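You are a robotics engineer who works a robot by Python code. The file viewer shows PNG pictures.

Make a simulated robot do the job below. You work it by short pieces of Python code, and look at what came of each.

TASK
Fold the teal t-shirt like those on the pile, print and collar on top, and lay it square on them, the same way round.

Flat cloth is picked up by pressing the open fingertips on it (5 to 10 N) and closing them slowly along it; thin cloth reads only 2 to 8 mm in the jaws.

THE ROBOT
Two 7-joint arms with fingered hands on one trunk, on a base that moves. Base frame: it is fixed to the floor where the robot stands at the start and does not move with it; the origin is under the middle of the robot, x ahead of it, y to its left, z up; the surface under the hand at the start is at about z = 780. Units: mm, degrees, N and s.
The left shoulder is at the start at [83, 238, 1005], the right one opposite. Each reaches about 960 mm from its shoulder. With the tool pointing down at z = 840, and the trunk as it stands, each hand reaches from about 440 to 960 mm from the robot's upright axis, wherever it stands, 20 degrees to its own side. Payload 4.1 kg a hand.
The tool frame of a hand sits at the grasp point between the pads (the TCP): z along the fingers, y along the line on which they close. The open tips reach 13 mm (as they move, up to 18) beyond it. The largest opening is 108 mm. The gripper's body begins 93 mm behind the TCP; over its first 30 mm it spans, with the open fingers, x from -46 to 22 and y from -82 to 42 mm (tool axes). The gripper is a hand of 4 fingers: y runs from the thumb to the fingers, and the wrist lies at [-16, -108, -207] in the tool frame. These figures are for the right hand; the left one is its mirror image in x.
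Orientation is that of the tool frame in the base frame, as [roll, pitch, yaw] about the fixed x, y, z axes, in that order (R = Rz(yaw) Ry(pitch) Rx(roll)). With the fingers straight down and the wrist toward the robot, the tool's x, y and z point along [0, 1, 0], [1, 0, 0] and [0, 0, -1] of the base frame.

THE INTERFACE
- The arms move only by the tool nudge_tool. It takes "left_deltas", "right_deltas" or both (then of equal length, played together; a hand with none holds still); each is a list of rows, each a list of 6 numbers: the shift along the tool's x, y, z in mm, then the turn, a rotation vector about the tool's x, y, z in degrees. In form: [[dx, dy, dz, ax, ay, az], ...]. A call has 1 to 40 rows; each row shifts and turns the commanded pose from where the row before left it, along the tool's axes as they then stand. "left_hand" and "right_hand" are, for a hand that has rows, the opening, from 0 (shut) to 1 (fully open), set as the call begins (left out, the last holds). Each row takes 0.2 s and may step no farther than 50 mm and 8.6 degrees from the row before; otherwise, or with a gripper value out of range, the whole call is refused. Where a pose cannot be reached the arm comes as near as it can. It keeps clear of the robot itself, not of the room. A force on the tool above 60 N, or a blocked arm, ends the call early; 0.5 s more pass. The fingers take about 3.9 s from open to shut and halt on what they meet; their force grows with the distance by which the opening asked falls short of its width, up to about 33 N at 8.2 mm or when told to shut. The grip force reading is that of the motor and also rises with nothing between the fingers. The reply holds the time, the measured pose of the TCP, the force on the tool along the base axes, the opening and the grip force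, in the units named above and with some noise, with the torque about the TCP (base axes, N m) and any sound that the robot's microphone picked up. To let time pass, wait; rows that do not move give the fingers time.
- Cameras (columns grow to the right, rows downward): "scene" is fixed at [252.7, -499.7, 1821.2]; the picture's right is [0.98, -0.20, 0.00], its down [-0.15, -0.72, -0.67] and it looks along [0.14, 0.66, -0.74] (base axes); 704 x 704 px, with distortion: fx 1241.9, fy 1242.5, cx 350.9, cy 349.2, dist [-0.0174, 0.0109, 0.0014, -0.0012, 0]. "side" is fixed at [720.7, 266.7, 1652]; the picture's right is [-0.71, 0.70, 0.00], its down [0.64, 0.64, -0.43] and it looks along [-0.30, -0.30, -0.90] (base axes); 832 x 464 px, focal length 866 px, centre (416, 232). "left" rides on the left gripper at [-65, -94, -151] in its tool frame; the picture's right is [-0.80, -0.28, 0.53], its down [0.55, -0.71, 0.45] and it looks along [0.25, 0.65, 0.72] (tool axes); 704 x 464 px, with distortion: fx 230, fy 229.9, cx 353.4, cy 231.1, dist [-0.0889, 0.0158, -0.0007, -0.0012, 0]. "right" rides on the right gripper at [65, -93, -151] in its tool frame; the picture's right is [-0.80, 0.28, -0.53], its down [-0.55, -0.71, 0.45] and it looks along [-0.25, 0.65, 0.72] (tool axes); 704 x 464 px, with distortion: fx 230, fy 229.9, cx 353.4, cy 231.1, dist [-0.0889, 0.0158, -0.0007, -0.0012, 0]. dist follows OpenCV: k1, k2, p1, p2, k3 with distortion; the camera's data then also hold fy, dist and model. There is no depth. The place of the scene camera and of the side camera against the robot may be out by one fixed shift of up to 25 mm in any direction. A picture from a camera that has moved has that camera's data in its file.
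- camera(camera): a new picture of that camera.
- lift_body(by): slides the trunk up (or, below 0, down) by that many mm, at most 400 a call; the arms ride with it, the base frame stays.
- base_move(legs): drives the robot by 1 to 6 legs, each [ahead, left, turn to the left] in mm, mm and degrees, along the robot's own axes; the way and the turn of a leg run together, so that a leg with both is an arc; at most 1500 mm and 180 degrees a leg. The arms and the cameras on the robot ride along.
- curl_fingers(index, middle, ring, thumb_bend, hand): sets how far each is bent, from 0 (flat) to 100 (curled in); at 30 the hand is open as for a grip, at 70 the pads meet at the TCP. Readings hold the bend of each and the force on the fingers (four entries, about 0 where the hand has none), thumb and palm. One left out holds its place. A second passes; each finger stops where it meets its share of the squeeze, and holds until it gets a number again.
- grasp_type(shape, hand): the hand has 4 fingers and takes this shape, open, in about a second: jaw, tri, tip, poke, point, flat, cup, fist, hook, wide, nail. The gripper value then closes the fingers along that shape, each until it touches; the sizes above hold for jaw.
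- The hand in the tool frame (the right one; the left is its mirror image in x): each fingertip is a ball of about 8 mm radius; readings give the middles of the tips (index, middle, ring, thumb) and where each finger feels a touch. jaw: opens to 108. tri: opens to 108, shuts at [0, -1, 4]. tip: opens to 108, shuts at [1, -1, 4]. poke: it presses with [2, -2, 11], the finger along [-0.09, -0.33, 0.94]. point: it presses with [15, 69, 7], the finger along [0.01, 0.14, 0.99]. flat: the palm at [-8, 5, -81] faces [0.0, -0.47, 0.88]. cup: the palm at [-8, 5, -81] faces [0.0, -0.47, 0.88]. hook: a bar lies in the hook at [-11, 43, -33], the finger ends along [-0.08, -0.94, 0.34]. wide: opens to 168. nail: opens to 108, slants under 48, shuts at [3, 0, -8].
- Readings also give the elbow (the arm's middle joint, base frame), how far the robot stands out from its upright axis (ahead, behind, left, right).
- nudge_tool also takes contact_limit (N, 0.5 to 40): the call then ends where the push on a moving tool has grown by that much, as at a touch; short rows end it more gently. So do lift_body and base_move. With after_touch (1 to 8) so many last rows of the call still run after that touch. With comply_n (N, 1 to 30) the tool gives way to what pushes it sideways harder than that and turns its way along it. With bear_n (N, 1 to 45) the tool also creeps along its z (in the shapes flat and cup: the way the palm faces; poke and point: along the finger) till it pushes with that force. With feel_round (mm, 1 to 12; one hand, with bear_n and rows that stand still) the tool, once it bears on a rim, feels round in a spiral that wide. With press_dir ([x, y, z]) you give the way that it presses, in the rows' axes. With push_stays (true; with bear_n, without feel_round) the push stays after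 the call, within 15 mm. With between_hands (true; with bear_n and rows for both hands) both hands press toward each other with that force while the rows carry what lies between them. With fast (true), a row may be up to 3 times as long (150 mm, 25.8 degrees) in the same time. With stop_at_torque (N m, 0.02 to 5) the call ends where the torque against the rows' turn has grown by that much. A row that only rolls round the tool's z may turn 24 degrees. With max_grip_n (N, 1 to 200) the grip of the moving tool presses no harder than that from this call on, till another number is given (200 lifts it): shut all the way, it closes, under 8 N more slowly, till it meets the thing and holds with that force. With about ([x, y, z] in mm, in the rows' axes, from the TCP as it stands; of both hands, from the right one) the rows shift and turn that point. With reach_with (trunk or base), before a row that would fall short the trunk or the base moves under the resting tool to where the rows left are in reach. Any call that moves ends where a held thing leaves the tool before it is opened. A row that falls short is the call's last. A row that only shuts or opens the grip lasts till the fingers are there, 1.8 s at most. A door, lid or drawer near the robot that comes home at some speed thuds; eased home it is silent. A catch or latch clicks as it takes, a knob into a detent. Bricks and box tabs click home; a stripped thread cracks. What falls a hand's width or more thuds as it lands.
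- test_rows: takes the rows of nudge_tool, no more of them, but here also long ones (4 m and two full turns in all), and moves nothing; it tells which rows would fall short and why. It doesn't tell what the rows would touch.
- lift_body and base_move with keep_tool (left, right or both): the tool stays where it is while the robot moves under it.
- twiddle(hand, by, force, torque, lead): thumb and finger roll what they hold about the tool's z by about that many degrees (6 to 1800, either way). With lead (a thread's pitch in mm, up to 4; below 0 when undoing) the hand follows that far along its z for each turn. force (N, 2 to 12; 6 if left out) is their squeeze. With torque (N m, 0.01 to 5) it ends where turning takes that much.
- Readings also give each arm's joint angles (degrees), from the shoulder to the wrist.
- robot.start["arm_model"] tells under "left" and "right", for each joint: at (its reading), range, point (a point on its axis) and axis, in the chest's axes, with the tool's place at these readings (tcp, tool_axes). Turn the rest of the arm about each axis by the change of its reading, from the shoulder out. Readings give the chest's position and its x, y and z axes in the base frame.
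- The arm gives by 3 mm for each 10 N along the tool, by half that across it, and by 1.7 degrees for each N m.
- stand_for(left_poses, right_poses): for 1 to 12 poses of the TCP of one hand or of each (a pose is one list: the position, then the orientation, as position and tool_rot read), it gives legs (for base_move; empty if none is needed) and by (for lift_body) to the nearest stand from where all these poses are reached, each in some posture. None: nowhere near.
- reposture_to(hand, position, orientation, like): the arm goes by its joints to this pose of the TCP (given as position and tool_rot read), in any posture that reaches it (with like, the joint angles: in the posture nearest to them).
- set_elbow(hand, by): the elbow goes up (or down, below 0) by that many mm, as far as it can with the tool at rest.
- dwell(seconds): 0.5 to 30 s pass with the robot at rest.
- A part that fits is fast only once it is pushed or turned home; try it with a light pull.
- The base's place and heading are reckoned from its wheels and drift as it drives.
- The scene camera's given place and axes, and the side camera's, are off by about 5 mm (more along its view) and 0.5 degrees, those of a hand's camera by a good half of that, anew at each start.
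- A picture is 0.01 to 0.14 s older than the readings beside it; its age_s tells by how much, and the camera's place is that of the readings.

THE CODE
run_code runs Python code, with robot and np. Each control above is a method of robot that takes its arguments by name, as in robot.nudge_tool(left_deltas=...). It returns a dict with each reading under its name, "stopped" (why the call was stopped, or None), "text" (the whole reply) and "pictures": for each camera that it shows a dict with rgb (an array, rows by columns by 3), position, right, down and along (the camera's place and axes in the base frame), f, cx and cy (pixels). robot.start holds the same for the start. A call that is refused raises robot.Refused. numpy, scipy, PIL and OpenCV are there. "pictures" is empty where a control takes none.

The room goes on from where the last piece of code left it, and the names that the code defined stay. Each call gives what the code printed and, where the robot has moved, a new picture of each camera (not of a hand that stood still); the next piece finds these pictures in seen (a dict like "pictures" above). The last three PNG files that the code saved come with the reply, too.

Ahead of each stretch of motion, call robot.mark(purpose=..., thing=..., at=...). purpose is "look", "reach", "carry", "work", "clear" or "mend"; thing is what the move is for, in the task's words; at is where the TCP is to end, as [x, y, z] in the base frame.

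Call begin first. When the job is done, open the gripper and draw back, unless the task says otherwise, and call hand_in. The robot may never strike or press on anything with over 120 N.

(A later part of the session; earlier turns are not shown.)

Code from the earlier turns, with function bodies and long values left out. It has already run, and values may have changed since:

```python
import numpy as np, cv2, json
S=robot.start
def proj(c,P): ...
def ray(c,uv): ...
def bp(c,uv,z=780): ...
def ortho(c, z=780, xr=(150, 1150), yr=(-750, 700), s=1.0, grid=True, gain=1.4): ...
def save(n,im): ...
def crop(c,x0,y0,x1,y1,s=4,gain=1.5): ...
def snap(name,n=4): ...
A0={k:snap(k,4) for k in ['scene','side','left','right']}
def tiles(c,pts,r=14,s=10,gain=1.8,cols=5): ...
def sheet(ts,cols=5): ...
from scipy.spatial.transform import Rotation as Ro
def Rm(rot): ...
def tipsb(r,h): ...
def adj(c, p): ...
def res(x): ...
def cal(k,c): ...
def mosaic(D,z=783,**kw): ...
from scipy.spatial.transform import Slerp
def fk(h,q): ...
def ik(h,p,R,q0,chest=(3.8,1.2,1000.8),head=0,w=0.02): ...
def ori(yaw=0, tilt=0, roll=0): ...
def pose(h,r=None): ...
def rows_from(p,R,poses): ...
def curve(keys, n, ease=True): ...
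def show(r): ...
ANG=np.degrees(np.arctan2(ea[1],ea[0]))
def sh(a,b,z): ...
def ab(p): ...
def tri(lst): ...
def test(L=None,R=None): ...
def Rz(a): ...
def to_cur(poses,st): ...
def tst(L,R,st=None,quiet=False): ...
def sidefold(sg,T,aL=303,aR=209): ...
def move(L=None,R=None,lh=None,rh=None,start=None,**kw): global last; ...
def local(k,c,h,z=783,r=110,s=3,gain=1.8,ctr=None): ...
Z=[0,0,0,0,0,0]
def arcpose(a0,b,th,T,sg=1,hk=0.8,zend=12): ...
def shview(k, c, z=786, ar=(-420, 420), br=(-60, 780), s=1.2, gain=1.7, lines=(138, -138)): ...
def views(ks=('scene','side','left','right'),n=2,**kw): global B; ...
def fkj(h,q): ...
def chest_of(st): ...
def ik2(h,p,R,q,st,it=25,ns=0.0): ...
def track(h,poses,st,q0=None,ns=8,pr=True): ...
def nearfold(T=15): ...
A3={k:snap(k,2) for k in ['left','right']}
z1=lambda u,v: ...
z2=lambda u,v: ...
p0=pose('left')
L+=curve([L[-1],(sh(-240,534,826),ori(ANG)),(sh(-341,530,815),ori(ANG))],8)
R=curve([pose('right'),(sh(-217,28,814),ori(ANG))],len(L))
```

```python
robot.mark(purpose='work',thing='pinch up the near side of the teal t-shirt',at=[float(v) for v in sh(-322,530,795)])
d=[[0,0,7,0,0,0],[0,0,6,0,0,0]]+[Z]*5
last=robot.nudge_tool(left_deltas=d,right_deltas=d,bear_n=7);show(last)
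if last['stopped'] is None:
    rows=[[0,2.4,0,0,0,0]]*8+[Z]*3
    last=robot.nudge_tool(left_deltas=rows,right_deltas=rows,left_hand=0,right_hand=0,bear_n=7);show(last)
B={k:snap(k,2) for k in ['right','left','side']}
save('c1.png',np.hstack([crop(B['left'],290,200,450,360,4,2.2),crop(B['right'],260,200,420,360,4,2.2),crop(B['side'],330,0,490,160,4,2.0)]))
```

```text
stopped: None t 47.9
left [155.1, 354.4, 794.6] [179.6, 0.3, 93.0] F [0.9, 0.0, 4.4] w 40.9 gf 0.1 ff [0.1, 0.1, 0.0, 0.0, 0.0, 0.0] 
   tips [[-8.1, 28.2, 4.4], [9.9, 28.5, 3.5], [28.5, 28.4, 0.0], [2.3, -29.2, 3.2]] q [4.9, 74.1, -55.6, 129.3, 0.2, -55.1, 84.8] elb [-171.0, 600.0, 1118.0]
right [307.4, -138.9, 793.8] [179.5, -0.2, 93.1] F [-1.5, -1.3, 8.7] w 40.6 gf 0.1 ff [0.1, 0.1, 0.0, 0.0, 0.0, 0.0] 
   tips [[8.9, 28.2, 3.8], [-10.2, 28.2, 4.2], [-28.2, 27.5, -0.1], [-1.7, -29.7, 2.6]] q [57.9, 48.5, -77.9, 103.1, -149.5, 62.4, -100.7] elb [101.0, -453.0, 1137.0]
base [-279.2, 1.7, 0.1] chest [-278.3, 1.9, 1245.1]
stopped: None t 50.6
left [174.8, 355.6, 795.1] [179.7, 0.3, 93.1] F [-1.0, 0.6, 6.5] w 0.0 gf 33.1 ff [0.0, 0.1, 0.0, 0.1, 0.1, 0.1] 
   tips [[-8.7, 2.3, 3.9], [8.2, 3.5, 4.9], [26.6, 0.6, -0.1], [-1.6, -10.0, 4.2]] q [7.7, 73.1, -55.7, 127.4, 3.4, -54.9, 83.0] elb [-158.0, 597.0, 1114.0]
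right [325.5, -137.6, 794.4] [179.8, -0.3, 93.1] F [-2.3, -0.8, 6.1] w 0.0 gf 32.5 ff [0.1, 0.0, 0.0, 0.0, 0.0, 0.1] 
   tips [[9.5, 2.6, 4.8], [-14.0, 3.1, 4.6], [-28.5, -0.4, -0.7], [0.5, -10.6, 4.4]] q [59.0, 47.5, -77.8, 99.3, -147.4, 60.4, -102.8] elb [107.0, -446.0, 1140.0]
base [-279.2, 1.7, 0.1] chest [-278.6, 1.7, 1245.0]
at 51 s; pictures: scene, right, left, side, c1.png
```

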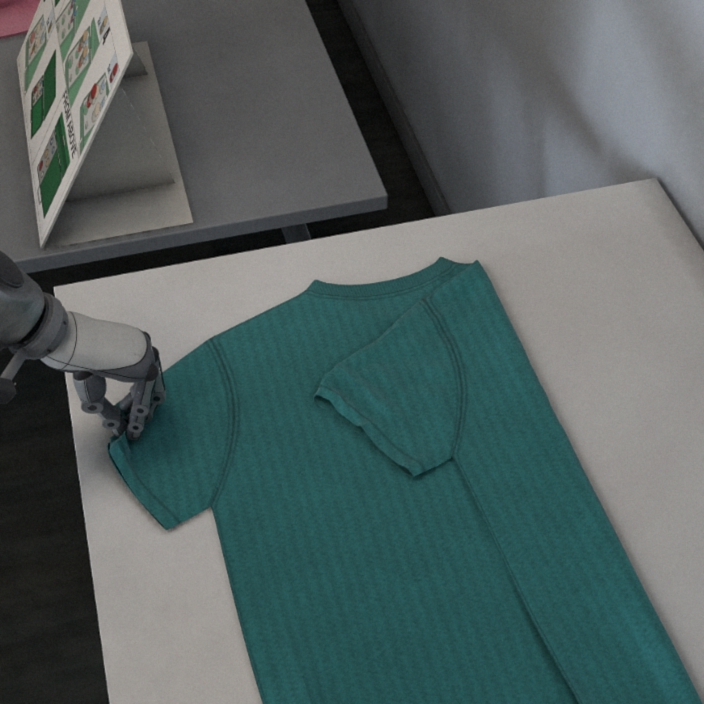

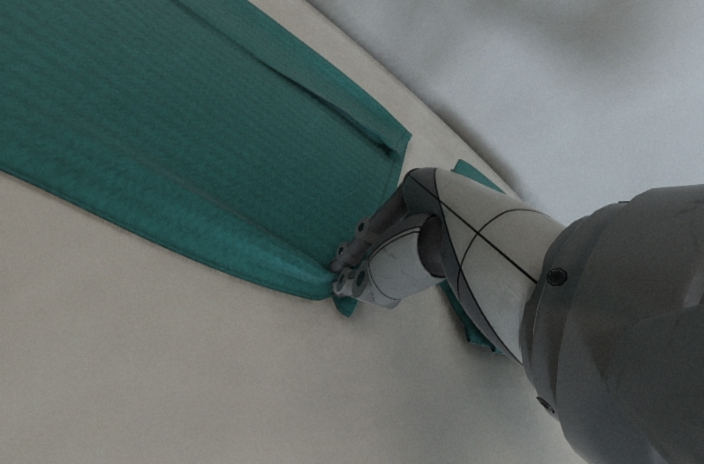

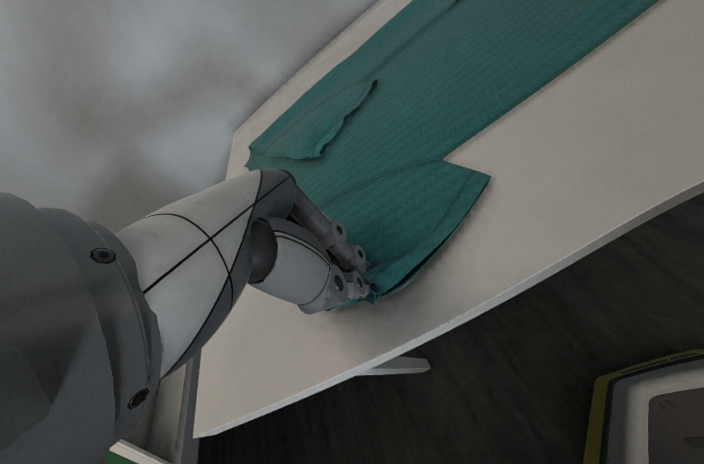

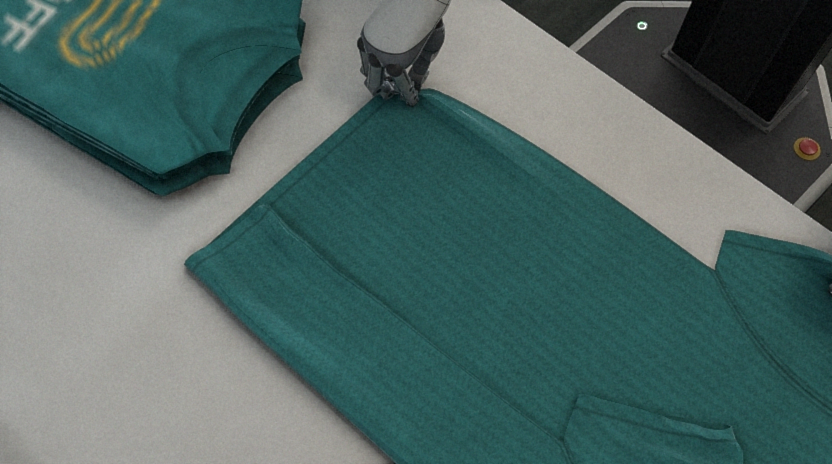

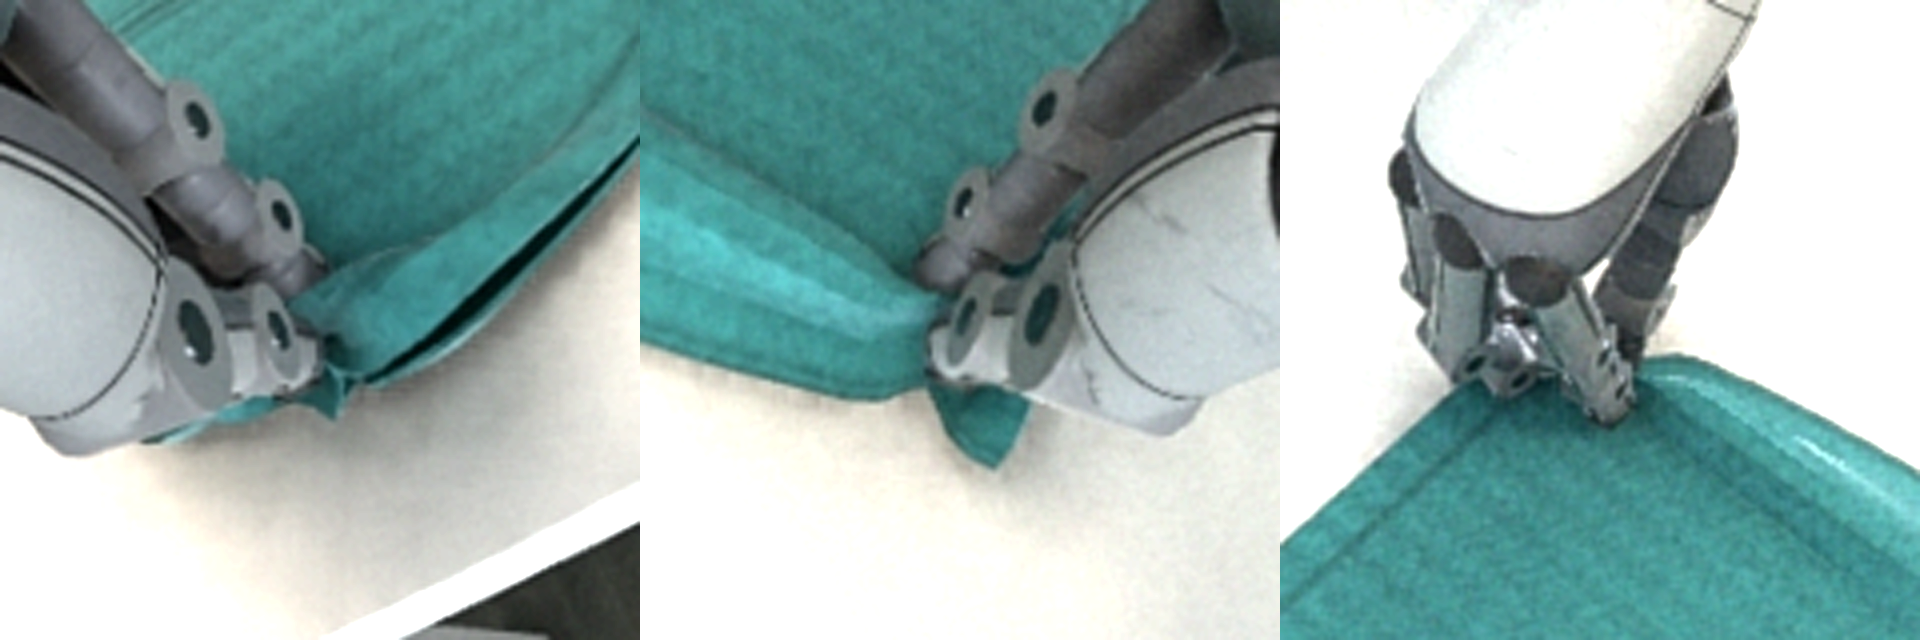

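```python
aL0,bL0=ab(last['left_position']);aR0,bR0=ab(last['right_position']);print(aL0,bL0,aR0,bR0)
def arc2(a0,b,th,Fq,shr,T,hk=0.78,zend=16):
    u=th/180;r=abs(a0)-Fq-shr*min(1,th/90)
    return (sh(-(Fq+r*np.cos(np.radians(th))),b,795+hk*r*np.sin(np.radians(th))+zend*u),ori(ANG,-T*u))
ths=[4,11,19,28,38,48,58,68,78,88,98,108,118,127,136,144,151,156]
L=[arc2(aL0,bL0+2*min(1,t/60),t,151,12,15) for t in ths];R=[arc2(aR0,bR0-2*min(1,t/60),t,150,4,15) for t in ths]
robot.mark(purpose='work',thing='fold the near side of the teal t-shirt in',at=[float(v) for v in L[-1][0]])
if 'every' in tst(L,R):
    move(L,R)
    views(ar=(-240,180),s=1.15,lines=(120,-145))
```

```text
-321.8221623357647 529.3985075361726 -198.13374376985192 28.741034694047208
None every row is in reach
stopped: None t 54.9
left [489.8, 375.1, 856.2] [-167.0, -0.2, 93.3] F [1.5, -1.0, -0.3] w 0.0 gf 33.1 ff [0.1, 0.0, 0.1, 0.0, 0.0, 0.1] 
   tips [[-8.8, 2.9, 4.8], [8.2, 3.5, 4.9], [26.6, 0.6, -0.1], [-0.7, -8.5, 3.7]] q [55.1, 49.5, -60.0, 70.3, 59.8, -59.9, 37.6] elb [94.0, 464.0, 1136.0]
right [413.9, -134.5, 820.6] [-167.4, 0.3, 93.3] F [0.0, -0.5, -1.0] w 0.0 gf 32.7 ff [0.0, 0.0, 0.0, 0.0, 0.0, 0.0] 
   tips [[10.5, 3.5, 4.6], [-14.0, 1.3, 3.5], [-28.1, -2.6, 0.5], [0.7, -9.1, 3.9]] q [66.8, 40.2, -76.7, 70.9, -118.2, 56.8, -131.2] elb [147.0, -391.0, 1164.0]
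base [-279.2, 1.7, 0.1] chest [-274.7, 1.8, 1245.8]
at 56 s; pictures: scene, right, left, side, v.png
```

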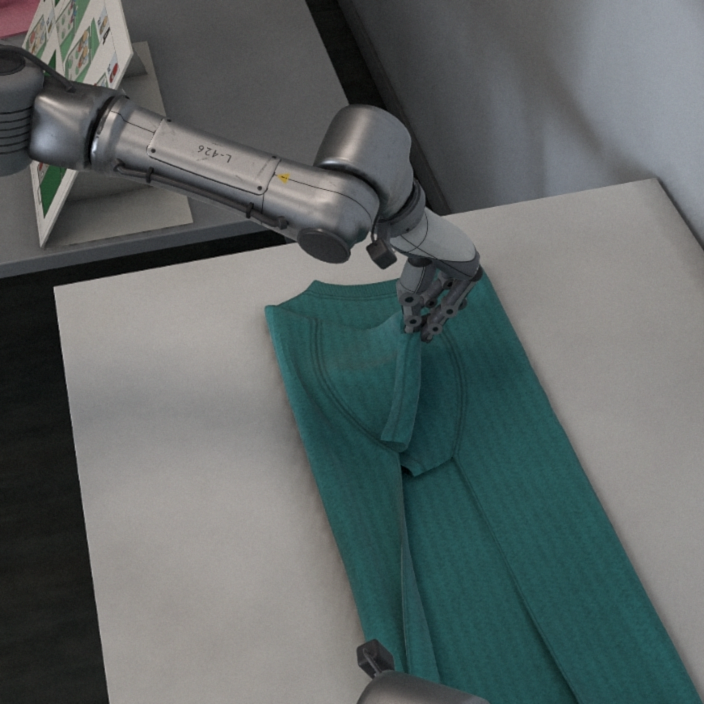

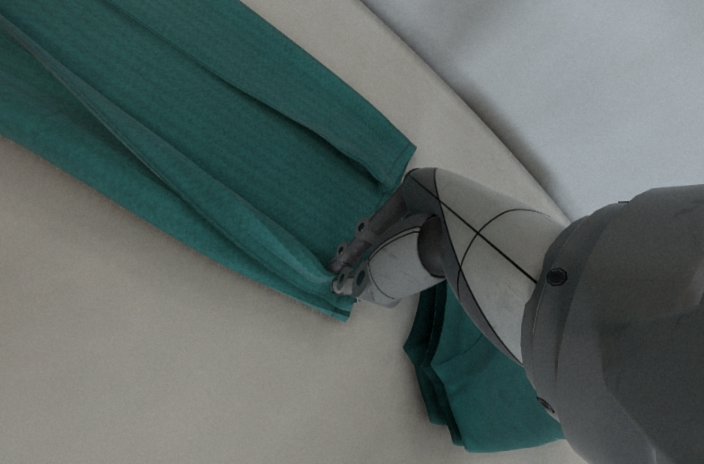

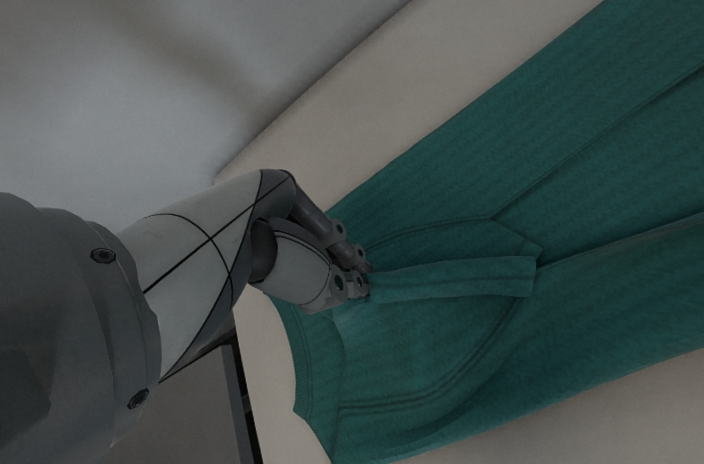

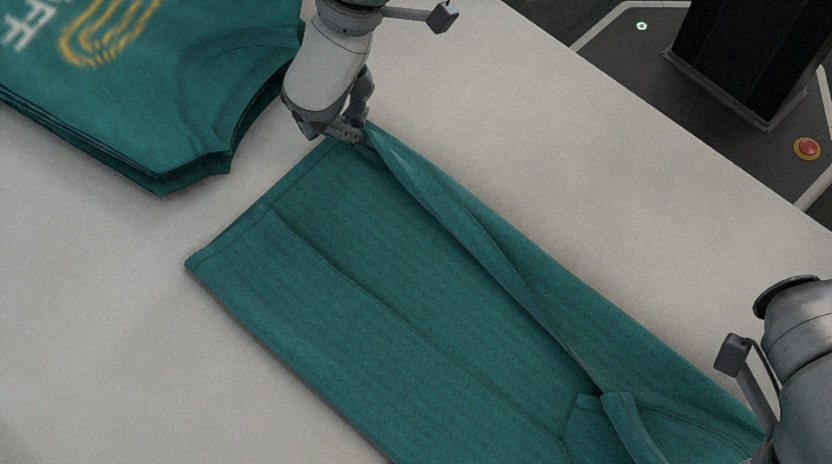

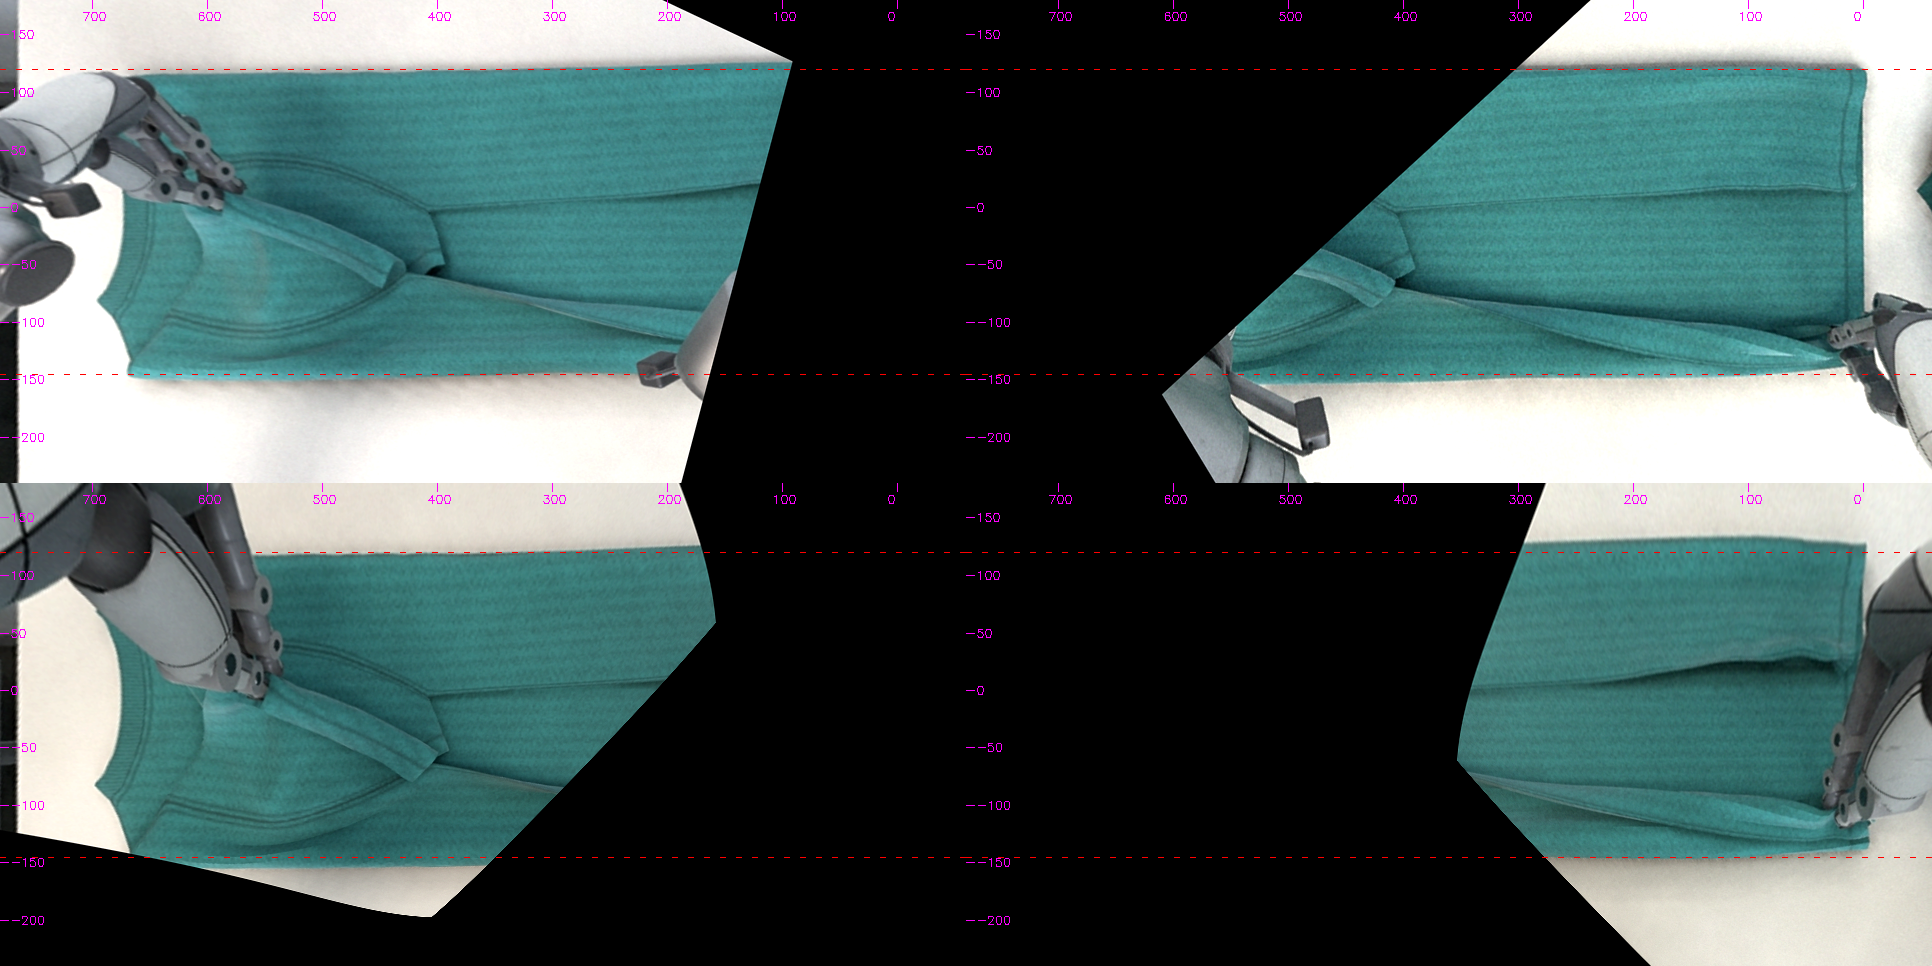

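```python
robot.mark(purpose='work',thing='lay the near side of the teal t-shirt down and brush it flat',at=[float(v) for v in sh(115,528,822)])
L=curve([pose('left'),(sh(6,531,835),ori(ANG,-11)),(sh(13,531,816),ori(ANG,-8))],5)
R=curve([pose('right'),(sh(-109,27,812),ori(ANG,-8))],5)
move(L,R)
L=curve([pose('left'),(sh(33,531,816),ori(ANG,2))],7,ease=False);R=curve([pose('right'),(sh(-90,27,811),ori(ANG,2))],7,ease=False)
L+=curve([L[-1],(sh(70,529,819),ori(ANG,10)),(sh(118,527,823),ori(ANG,15))],9,ease=False);R+=curve([R[-1],(sh(-55,27,815),ori(ANG,8)),(sh(-8,27,820),ori(ANG,12))],9,ease=False)
if last['stopped'] is None and 'every' in tst(L,R):
    move(L,R,0.38,0.38)
views(ar=(-240,180),s=1.15,lines=(120,-145))
```

```text
stopped: None t 57.2
left [509.4, 375.4, 814.9] [-172.0, 0.2, 93.0] F [-0.1, -1.3, 1.6] w 0.0 gf 33.3 ff [0.1, 0.0, 0.0, 0.1, 0.1, 0.1] 
   tips [[-8.8, 2.9, 4.8], [8.2, 3.5, 4.9], [26.6, 0.6, -0.1], [-0.7, -8.5, 3.7]] q [52.6, 45.5, -60.3, 63.9, 54.8, -51.1, 37.2] elb [95.0, 447.0, 1109.0]
right [415.4, -135.6, 811.9] [-171.9, -0.3, 93.2] F [-0.7, 0.3, 0.3] w 0.0 gf 32.8 ff [0.1, 0.0, 0.0, 0.1, 0.0, 0.1] 
   tips [[10.5, 3.5, 4.6], [-14.0, 1.3, 3.5], [-28.1, -2.6, 0.5], [0.7, -9.1, 3.9]] q [65.6, 41.2, -77.2, 74.3, -124.3, 53.7, -125.8] elb [141.0, -400.0, 1160.0]
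base [-279.2, 1.7, 0.1] chest [-274.4, 1.6, 1245.8]
None every row is in reach
stopped: None t 62.6
left [613.0, 377.2, 822.4] [165.4, -0.3, 93.1] F [0.8, -0.6, -0.4] w 41.3 gf 0.0 ff [0.1, 0.0, 0.0, 0.1, 0.0, 0.0] 
   tips [[-7.1, 28.3, 3.7], [10.0, 27.6, 4.8], [28.8, 29.5, 0.7], [2.4, -28.5, 3.0]] q [53.6, 34.1, -57.6, 41.2, 35.4, -24.6, 42.5] elb [119.0, 381.0, 1081.0]
right [515.5, -128.1, 819.1] [168.1, 0.2, 93.2] F [-2.4, 0.9, -0.1] w 42.3 gf 0.2 ff [0.0, 0.0, 0.1, 0.1, 0.0, 0.0] 
   tips [[9.4, 28.7, 3.7], [-9.5, 28.7, 3.7], [-28.5, 28.7, 0.2], [-1.9, -28.7, 2.4]] q [65.5, 35.9, -75.6, 65.9, -147.1, 42.4, -114.1] elb [151.0, -368.0, 1145.0]
base [-279.2, 1.7, 0.1] chest [-274.2, 1.6, 1245.8]
at 63 s; pictures: scene, right, left, side, v.png
```

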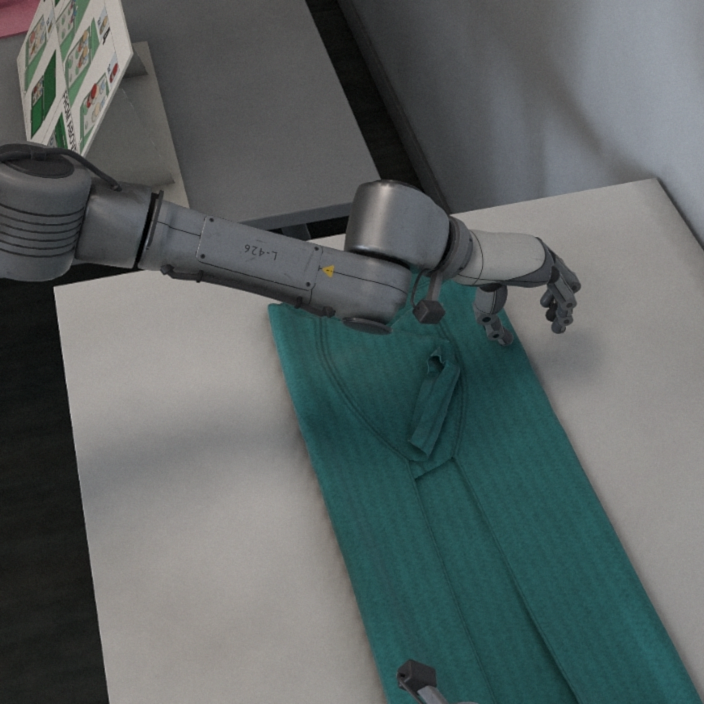

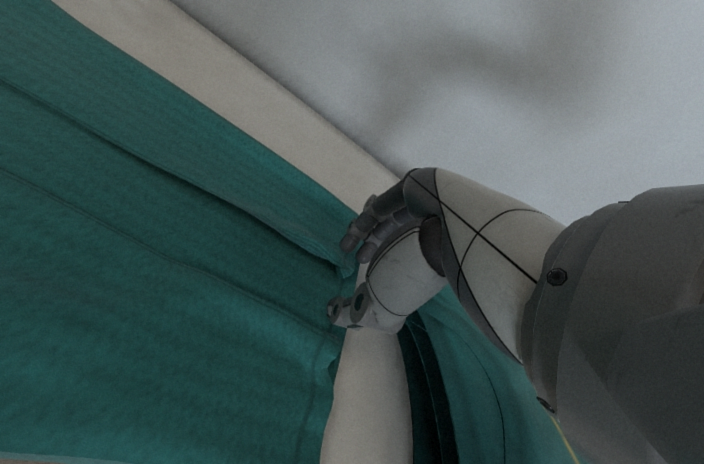

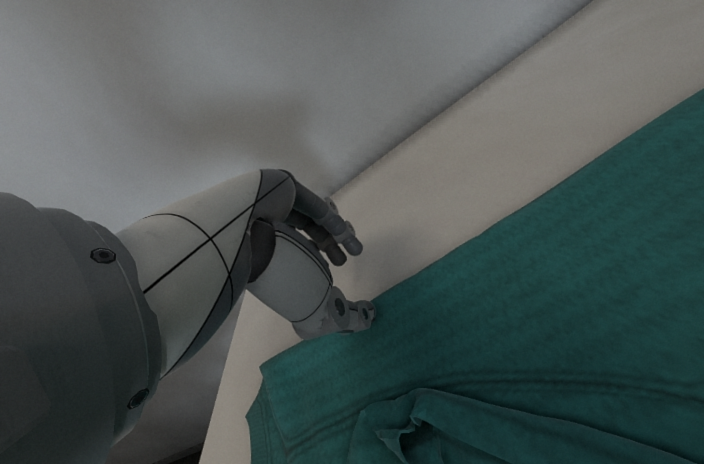

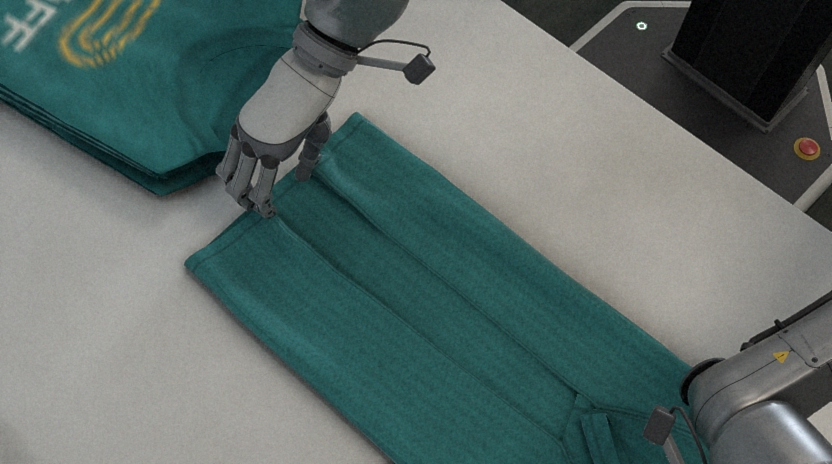

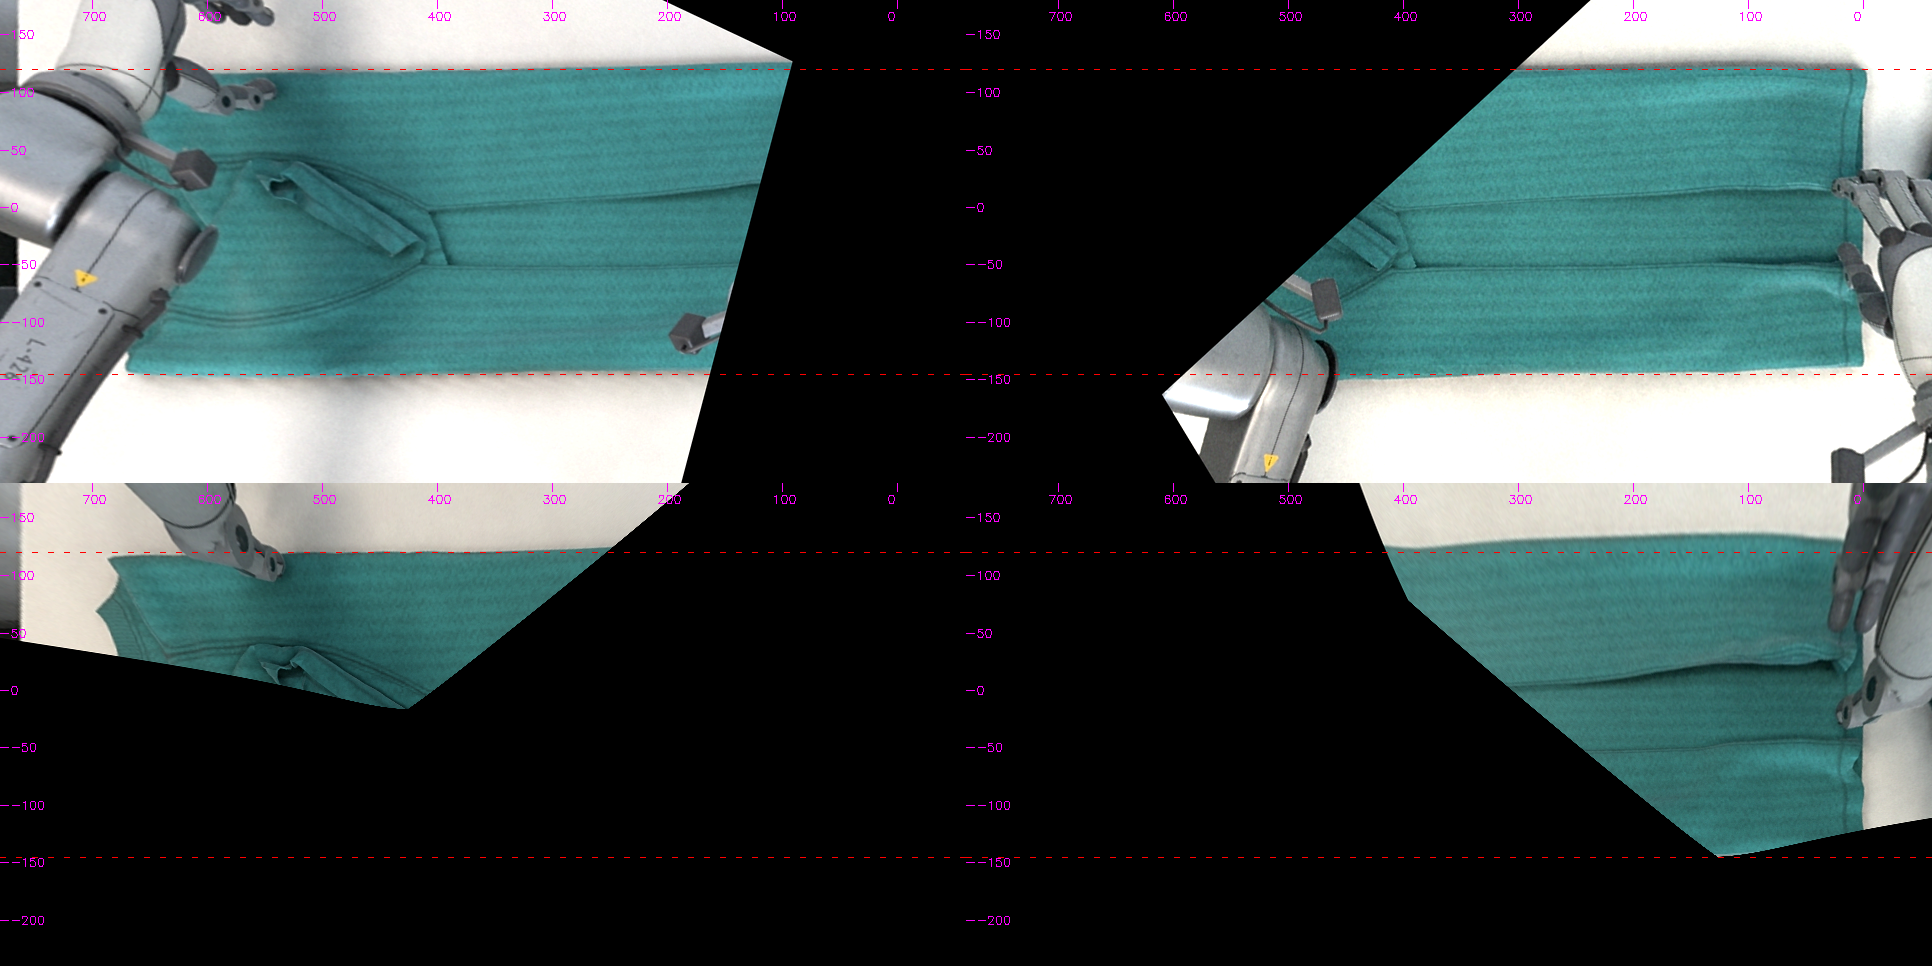

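```python
print(last['stands out'])
# reconstruct camera records of earlier poses from the hand pose (camera is rigid on the tool)
def cam_at(h,p,rot):
    c=dict(A0[h]);p0,R0=pose(h,S);R=Rm(rot);M=R@R0.T
    c['position']=np.array(p)+M@(np.array(c['position'])-p0)
    for k in ('right','down','along'): c[k]=M@np.array(c[k])
    return cal(h,c)
c=cam_at('left',[155.5,354.5,814.2],[179.7,0.3,93.1])
for uv in [(428,356),(427,366),(380,347),(352,358),(335,366)]: print('foot',uv,[bp(c,[uv],z)[0] for z in (0,40)])
c2=cam_at('left',[174.8,355.6,795.1],[179.7,0.3,93.1]);c3=cam_at('left',[216.4,332.6,1052.6],[-162.5,0.2,93.0])
print(tri([(c,(428,356)),(c2,(429,360))]))
print('dark thing',bp(c3,[(457,456)],0),bp(c3,[(457,456)],40))
print('card',[tri([(c3,a),(cal('scene',A0['scene']),b)]) for a,b in [((298,404),(42,247)),((166,374),(133,55))]])
for uv in [(506,366),(519,311),(585,286),(680,309),(560,462)]: print('base',bp(c3,[uv],200)[0],bp(c3,[uv],300)[0])
c4=cam_at('right',[324.4,-126.7,1060.6],[-165.2,-0.2,92.8])
for uv in [(492,462),(506,360),(500,446),(560,462),(479,348),(397,337)]: print('right end',uv,bp(c4,[uv],780)[0],bp(c4,[uv],820)[0])
save('c1.png',np.hstack([ortho(cal('left',A3['left']),0,xr=(-700,900),yr=(-300,1100),s=0.6,gain=2.5),ortho(cal('right',A3['right']),0,xr=(-700,900),yr=(-1100,300),s=0.6,gain=2.5)]))
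```

```text
[950.0, 290.0, 450.0, 440.0]
foot (428, 356) [array([182.9, 528.5,   0. ]), array([178. , 518.3,  40. ])]
foot (427, 366) [array([152.6, 546.3,   0. ]), array([149. , 535.4,  40. ])]
foot (380, 347) [array([281.4, 707.5,   0. ]), array([272.4, 689.9,  40. ])]
foot (352, 358) [array([283.5, 852.7,   0. ]), array([274.5, 829.1,  40. ])]
foot (335, 366) [array([278.9, 949.4,   0. ]), array([270. , 921.8,  40. ])]
(array([ 212.4,  589.7, -243.6]), [array([ 0.1, -0. ]), array([-0.1,  0. ])])
dark thing [[-487.2  638.4    0. ]] [[-465.5  626.2   40. ]]
card [(array([ 84.7, 719.4, 732.5]), [array([ 0. , -1.1]), array([-1.8, -0.4])]), (array([235.6, 724.7, 996.1]), [array([ 1.6, -2.3]), array([-2.8, -1.9])])]
base [-151.6  264.1  200. ] [-119.5  264.2  300. ]
base [ -0.9 125.  200. ] [ 16.4 138.6 300. ]
base [ -19.3 -108.6  200. ] [ -0.2 -72.2 300. ]
base [-183.3 -280.1  200. ] [-148.1 -226.9  300. ]
base [-467.2  266.1  200. ] [-404.3  266.   300. ]
right end (492, 462) [ 206.5 -826.9  780. ] [ 212.1 -759.8  820. ]
right end (506, 360) [ 467.8 -805.3  780. ] [ 450.3 -740.1  820. ]
right end (500, 446) [ 248.8 -849.2  780. ] [ 250.6 -780.1  820. ]
right end (560, 462) [  284.  -1178.4   780. ] [  282.7 -1080.3   820. ]
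right end (479, 348) [ 450.1 -672.9  780. ] [ 434.1 -619.4  820. ]
right end (397, 337) [ 358.5 -399.4  780. ] [ 350.6 -370.   820. ]
at 63 s; pictures: c1.png
```

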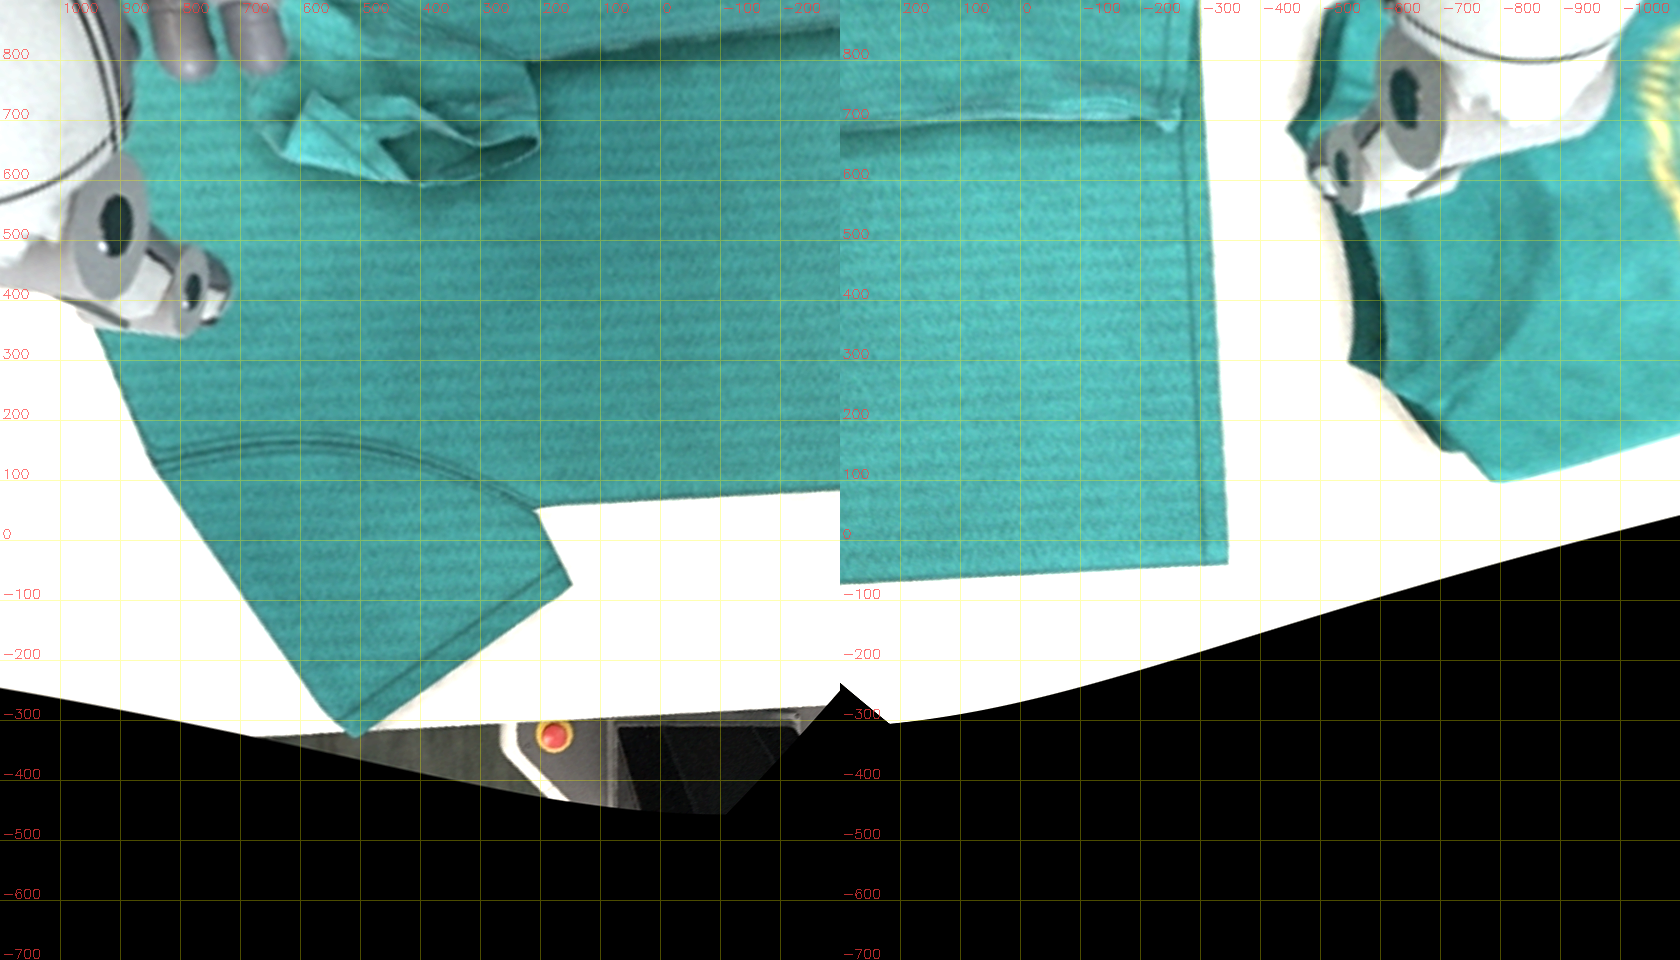

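```python
def segd(a,b,c,d):
    t=np.linspace(0,1,9)[:,None];P=a+t*(b-a);Q=c+t*(d-c)
    return np.linalg.norm(P[:,None]-Q[None],axis=2).min()
def armd(PL,pL,PR,pR):
    sl=[(PL[1],PL[3]),(PL[3],PL[5]),(PL[5],pL)];sr=[(PR[1],PR[3]),(PR[3],PR[5]),(PR[5],pR)]
    return min(segd(*a,*b) for a in sl for b in sr)
PA=15.3;pa=np.array([np.cos(np.radians(PA)),np.sin(np.radians(PA))]);pb=np.array([-pa[1],pa[0]]);PO=np.array([463,-228.])
def pl(a,b,z): return np.r_[PO+a*pa+b*pb,z]
def lin(a,b,n):
    s=Slerp([0,1],Ro.from_matrix([a[1],b[1]]));return [(a[0]+(b[0]-a[0])*u,s(u).as_matrix()) for u in np.arange(1,n+1)/n]
qL=np.array(last['left_joint angles']);qR=np.array(last['right_joint angles'])
qRn=qR+np.array([0,0,0,0,180,-2*qR[5],180])
def ev(Ls,Rs,st,qr,ql=None,pre=True):
    # approach from a neutral pose in the same stand
    c,M=chest_of(st);nl=(c+M@np.array([650,250,-330]),M@ori(0));nr=(c+M@np.array([650,-200,-330]),M@ori(0))
    n=6 if pre else 0
    L=(lin(nl,Ls[0],n) if pre else [])+Ls;R=(lin(nr,Rs[0],n) if pre else [])+Rs
    a=track('left',L,st,ql if ql is not None else qL,pr=False)[n:];b=track('right',R,st,qr,pr=False)[n:]
    d=min(armd(x[2],l[0],y[2],r[0]) for x,y,l,r in zip(a,b,Ls,Rs))
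    return 'L e%3.0f m%3.0f ez%4.0f | R e%3.0f m%3.0f ez%4.0f | d %3.0f'%(max(x[1] for x in a),min(x[3] for x in a),min(x[2][3][2] for x in a),max(x[1] for x in b),min(x[3] for x in b),min(x[2][3][2] for x in b),d),a,b
Y=ANG+90
def hp(b,z,t=0,yl=Y,yr=Y): return (sh(-108,b,z),ori(yl,t)),(sh(92,b,z),ori(yr,t))
def seq(lst): return [x[0] for x in lst],[x[1] for x in lst]
first=seq([hp(20,795),hp(130,900),hp(230,1000),hp(340,1080)])
second=seq([hp(340,1080),hp(480,980),hp(640,815,-10),hp(700,820,10),hp(655,795),hp(560,1000),hp(480,1130)])
put=seq([((pl(105,b,z),ori(PA-90,t)),(pl(-100,b,z),ori(PA-90,t))) for b,z,t in [(-330,1180,0),(-200,1040,10),(-40,850,25),(30,860,10)]])
import itertools,time
t0=time.time()
for nm,sq,sts in [('first',first,[(bx,by,hd,dz) for bx,by in [(-130,-330),(-130,-200),(-60,-250)] for hd in (30,50,70) for dz in (245,)]),
              ('second',second,[(bx,by,hd,dz) for bx,by in [(-130,50),(-80,100),(-60,0)] for hd in (40,55,70) for dz in (245,)]),
              ('put',put,[(bx,by,hd,dz) for bx,by in [(-130,50),(-80,100),(-60,-50)] for hd in (-30,-45,-60) for dz in (245,)])]:
    print(nm)
    for st in sts: print(st,ev(*sq,st,qRn)[0],'   flipped:',ev(*sq,st,qR)[0].split('|')[1])
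print(time.time()-t0)
```

```text
first
(-130, -330, 30, 245) L e  9 m  1 ez1015 | R e 52 m 31 ez1110 | d 157    flipped:  R e374 m  1 ez1097 
(-130, -330, 50, 245) L e122 m  1 ez1105 | R e  0 m 46 ez1170 | d 190    flipped:  R e265 m  1 ez1053 
(-130, -330, 70, 245) L e345 m  1 ez1113 | R e  0 m 37 ez1254 | d 200    flipped:  R e184 m  1 ez1299 
(-130, -200, 30, 245) L e 13 m  1 ez1077 | R e  0 m 48 ez1127 | d 173    flipped:  R e319 m  1 ez1063 
(-130, -200, 50, 245) L e276 m  1 ez1114 | R e  0 m 45 ez1197 | d 200    flipped:  R e294 m  1 ez1041 
(-130, -200, 70, 245) L e449 m  1 ez1029 | R e  0 m 28 ez1236 | d 200    flipped:  R e526 m  1 ez1303 
(-60, -250, 30, 245) L e 12 m  1 ez1099 | R e  0 m 47 ez1151 | d 200    flipped:  R e244 m  1 ez1053 
(-60, -250, 50, 245) L e 96 m  1 ez1058 | R e  0 m 28 ez1278 | d 200    flipped:  R e231 m  1 ez1052 
(-60, -250, 70, 245) L e305 m  1 ez 980 | R e  0 m 15 ez1237 | d 200    flipped:  R e487 m  1 ez1316 
second
(-130, 50, 40, 245) L e  0 m 14 ez1126 | R e 18 m 24 ez1115 | d 159    flipped:  R e469 m  1 ez1142 
(-130, 50, 55, 245) L e  7 m  1 ez1110 | R e  0 m 34 ez1104 | d 189    flipped:  R e312 m  1 ez1091 
(-130, 50, 70, 245) L e585 m  1 ez1089 | R e  0 m 18 ez1167 | d 200    flipped:  R e519 m  1 ez1161 
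(-80, 100, 40, 245) L e  0 m  7 ez1132 | R e  0 m 28 ez1092 | d 200    flipped:  R e273 m  1 ez1076 
(-80, 100, 55, 245) L e  0 m  3 ez1121 | R e  0 m 23 ez1123 | d 166    flipped:  R e253 m  1 ez1060 
(-80, 100, 70, 245) L e 97 m  1 ez1107 | R e315 m  1 ez1410 | d 120    flipped:  R e479 m  1 ez1161 
(-60, 0, 40, 245) L e  0 m  8 ez1120 | R e  4 m 19 ez1111 | d 178    flipped:  R e360 m  1 ez1134 
(-60, 0, 55, 245) L e  0 m 14 ez1114 | R e  0 m 21 ez1100 | d 200    flipped:  R e239 m  1 ez1074 
(-60, 0, 70, 245) L e  0 m  3 ez1106 | R e  0 m 18 ez1141 | d 162    flipped:  R e547 m  1 ez1161 
put
(-130, 50, -30, 245) L e100 m 22 ez1066 | R e  0 m  1 ez1147 | d 200    flipped:  R e  0 m 22 ez1253 
(-130, 50, -45, 245) L e 44 m 32 ez1069 | R e  0 m  7 ez1123 | d 205    flipped:  R e  0 m 11 ez1234 
(-130, 50, -60, 245) L e  0 m 24 ez1076 | R e741 m  1 ez1170 | d 205    flipped:  R e255 m  1 ez1205 
(-80, 100, -30, 245) L e108 m 22 ez1046 | R e 11 m  1 ez1144 | d 203    flipped:  R e  0 m 20 ez1262 
(-80, 100, -45, 245) L e 54 m 27 ez1051 | R e  0 m  4 ez1115 | d 205    flipped:  R e  0 m 22 ez1254 
(-80, 100, -60, 245) L e  1 m 19 ez1036 | R e 21 m 13 ez1134 | d 205    flipped:  R e192 m  1 ez1232 
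(-60, -50, -30, 245) L e  0 m 25 ez1039 | R e 22 m  1 ez1174 | d 205    flipped:  R e  0 m 17 ez1260 
(-60, -50, -45, 245) L e  0 m 22 ez1069 | R e  0 m  3 ez1187 | d 205    flipped:  R e  0 m  5 ez1247 
(-60, -50, -60, 245) L e  0 m 25 ez1098 | R e  8 m  1 ez1153 | d 205    flipped:  R e 70 m  1 ez1227 
4.23285984992981
at 63 s; pictures: none, as the robot has not moved
```

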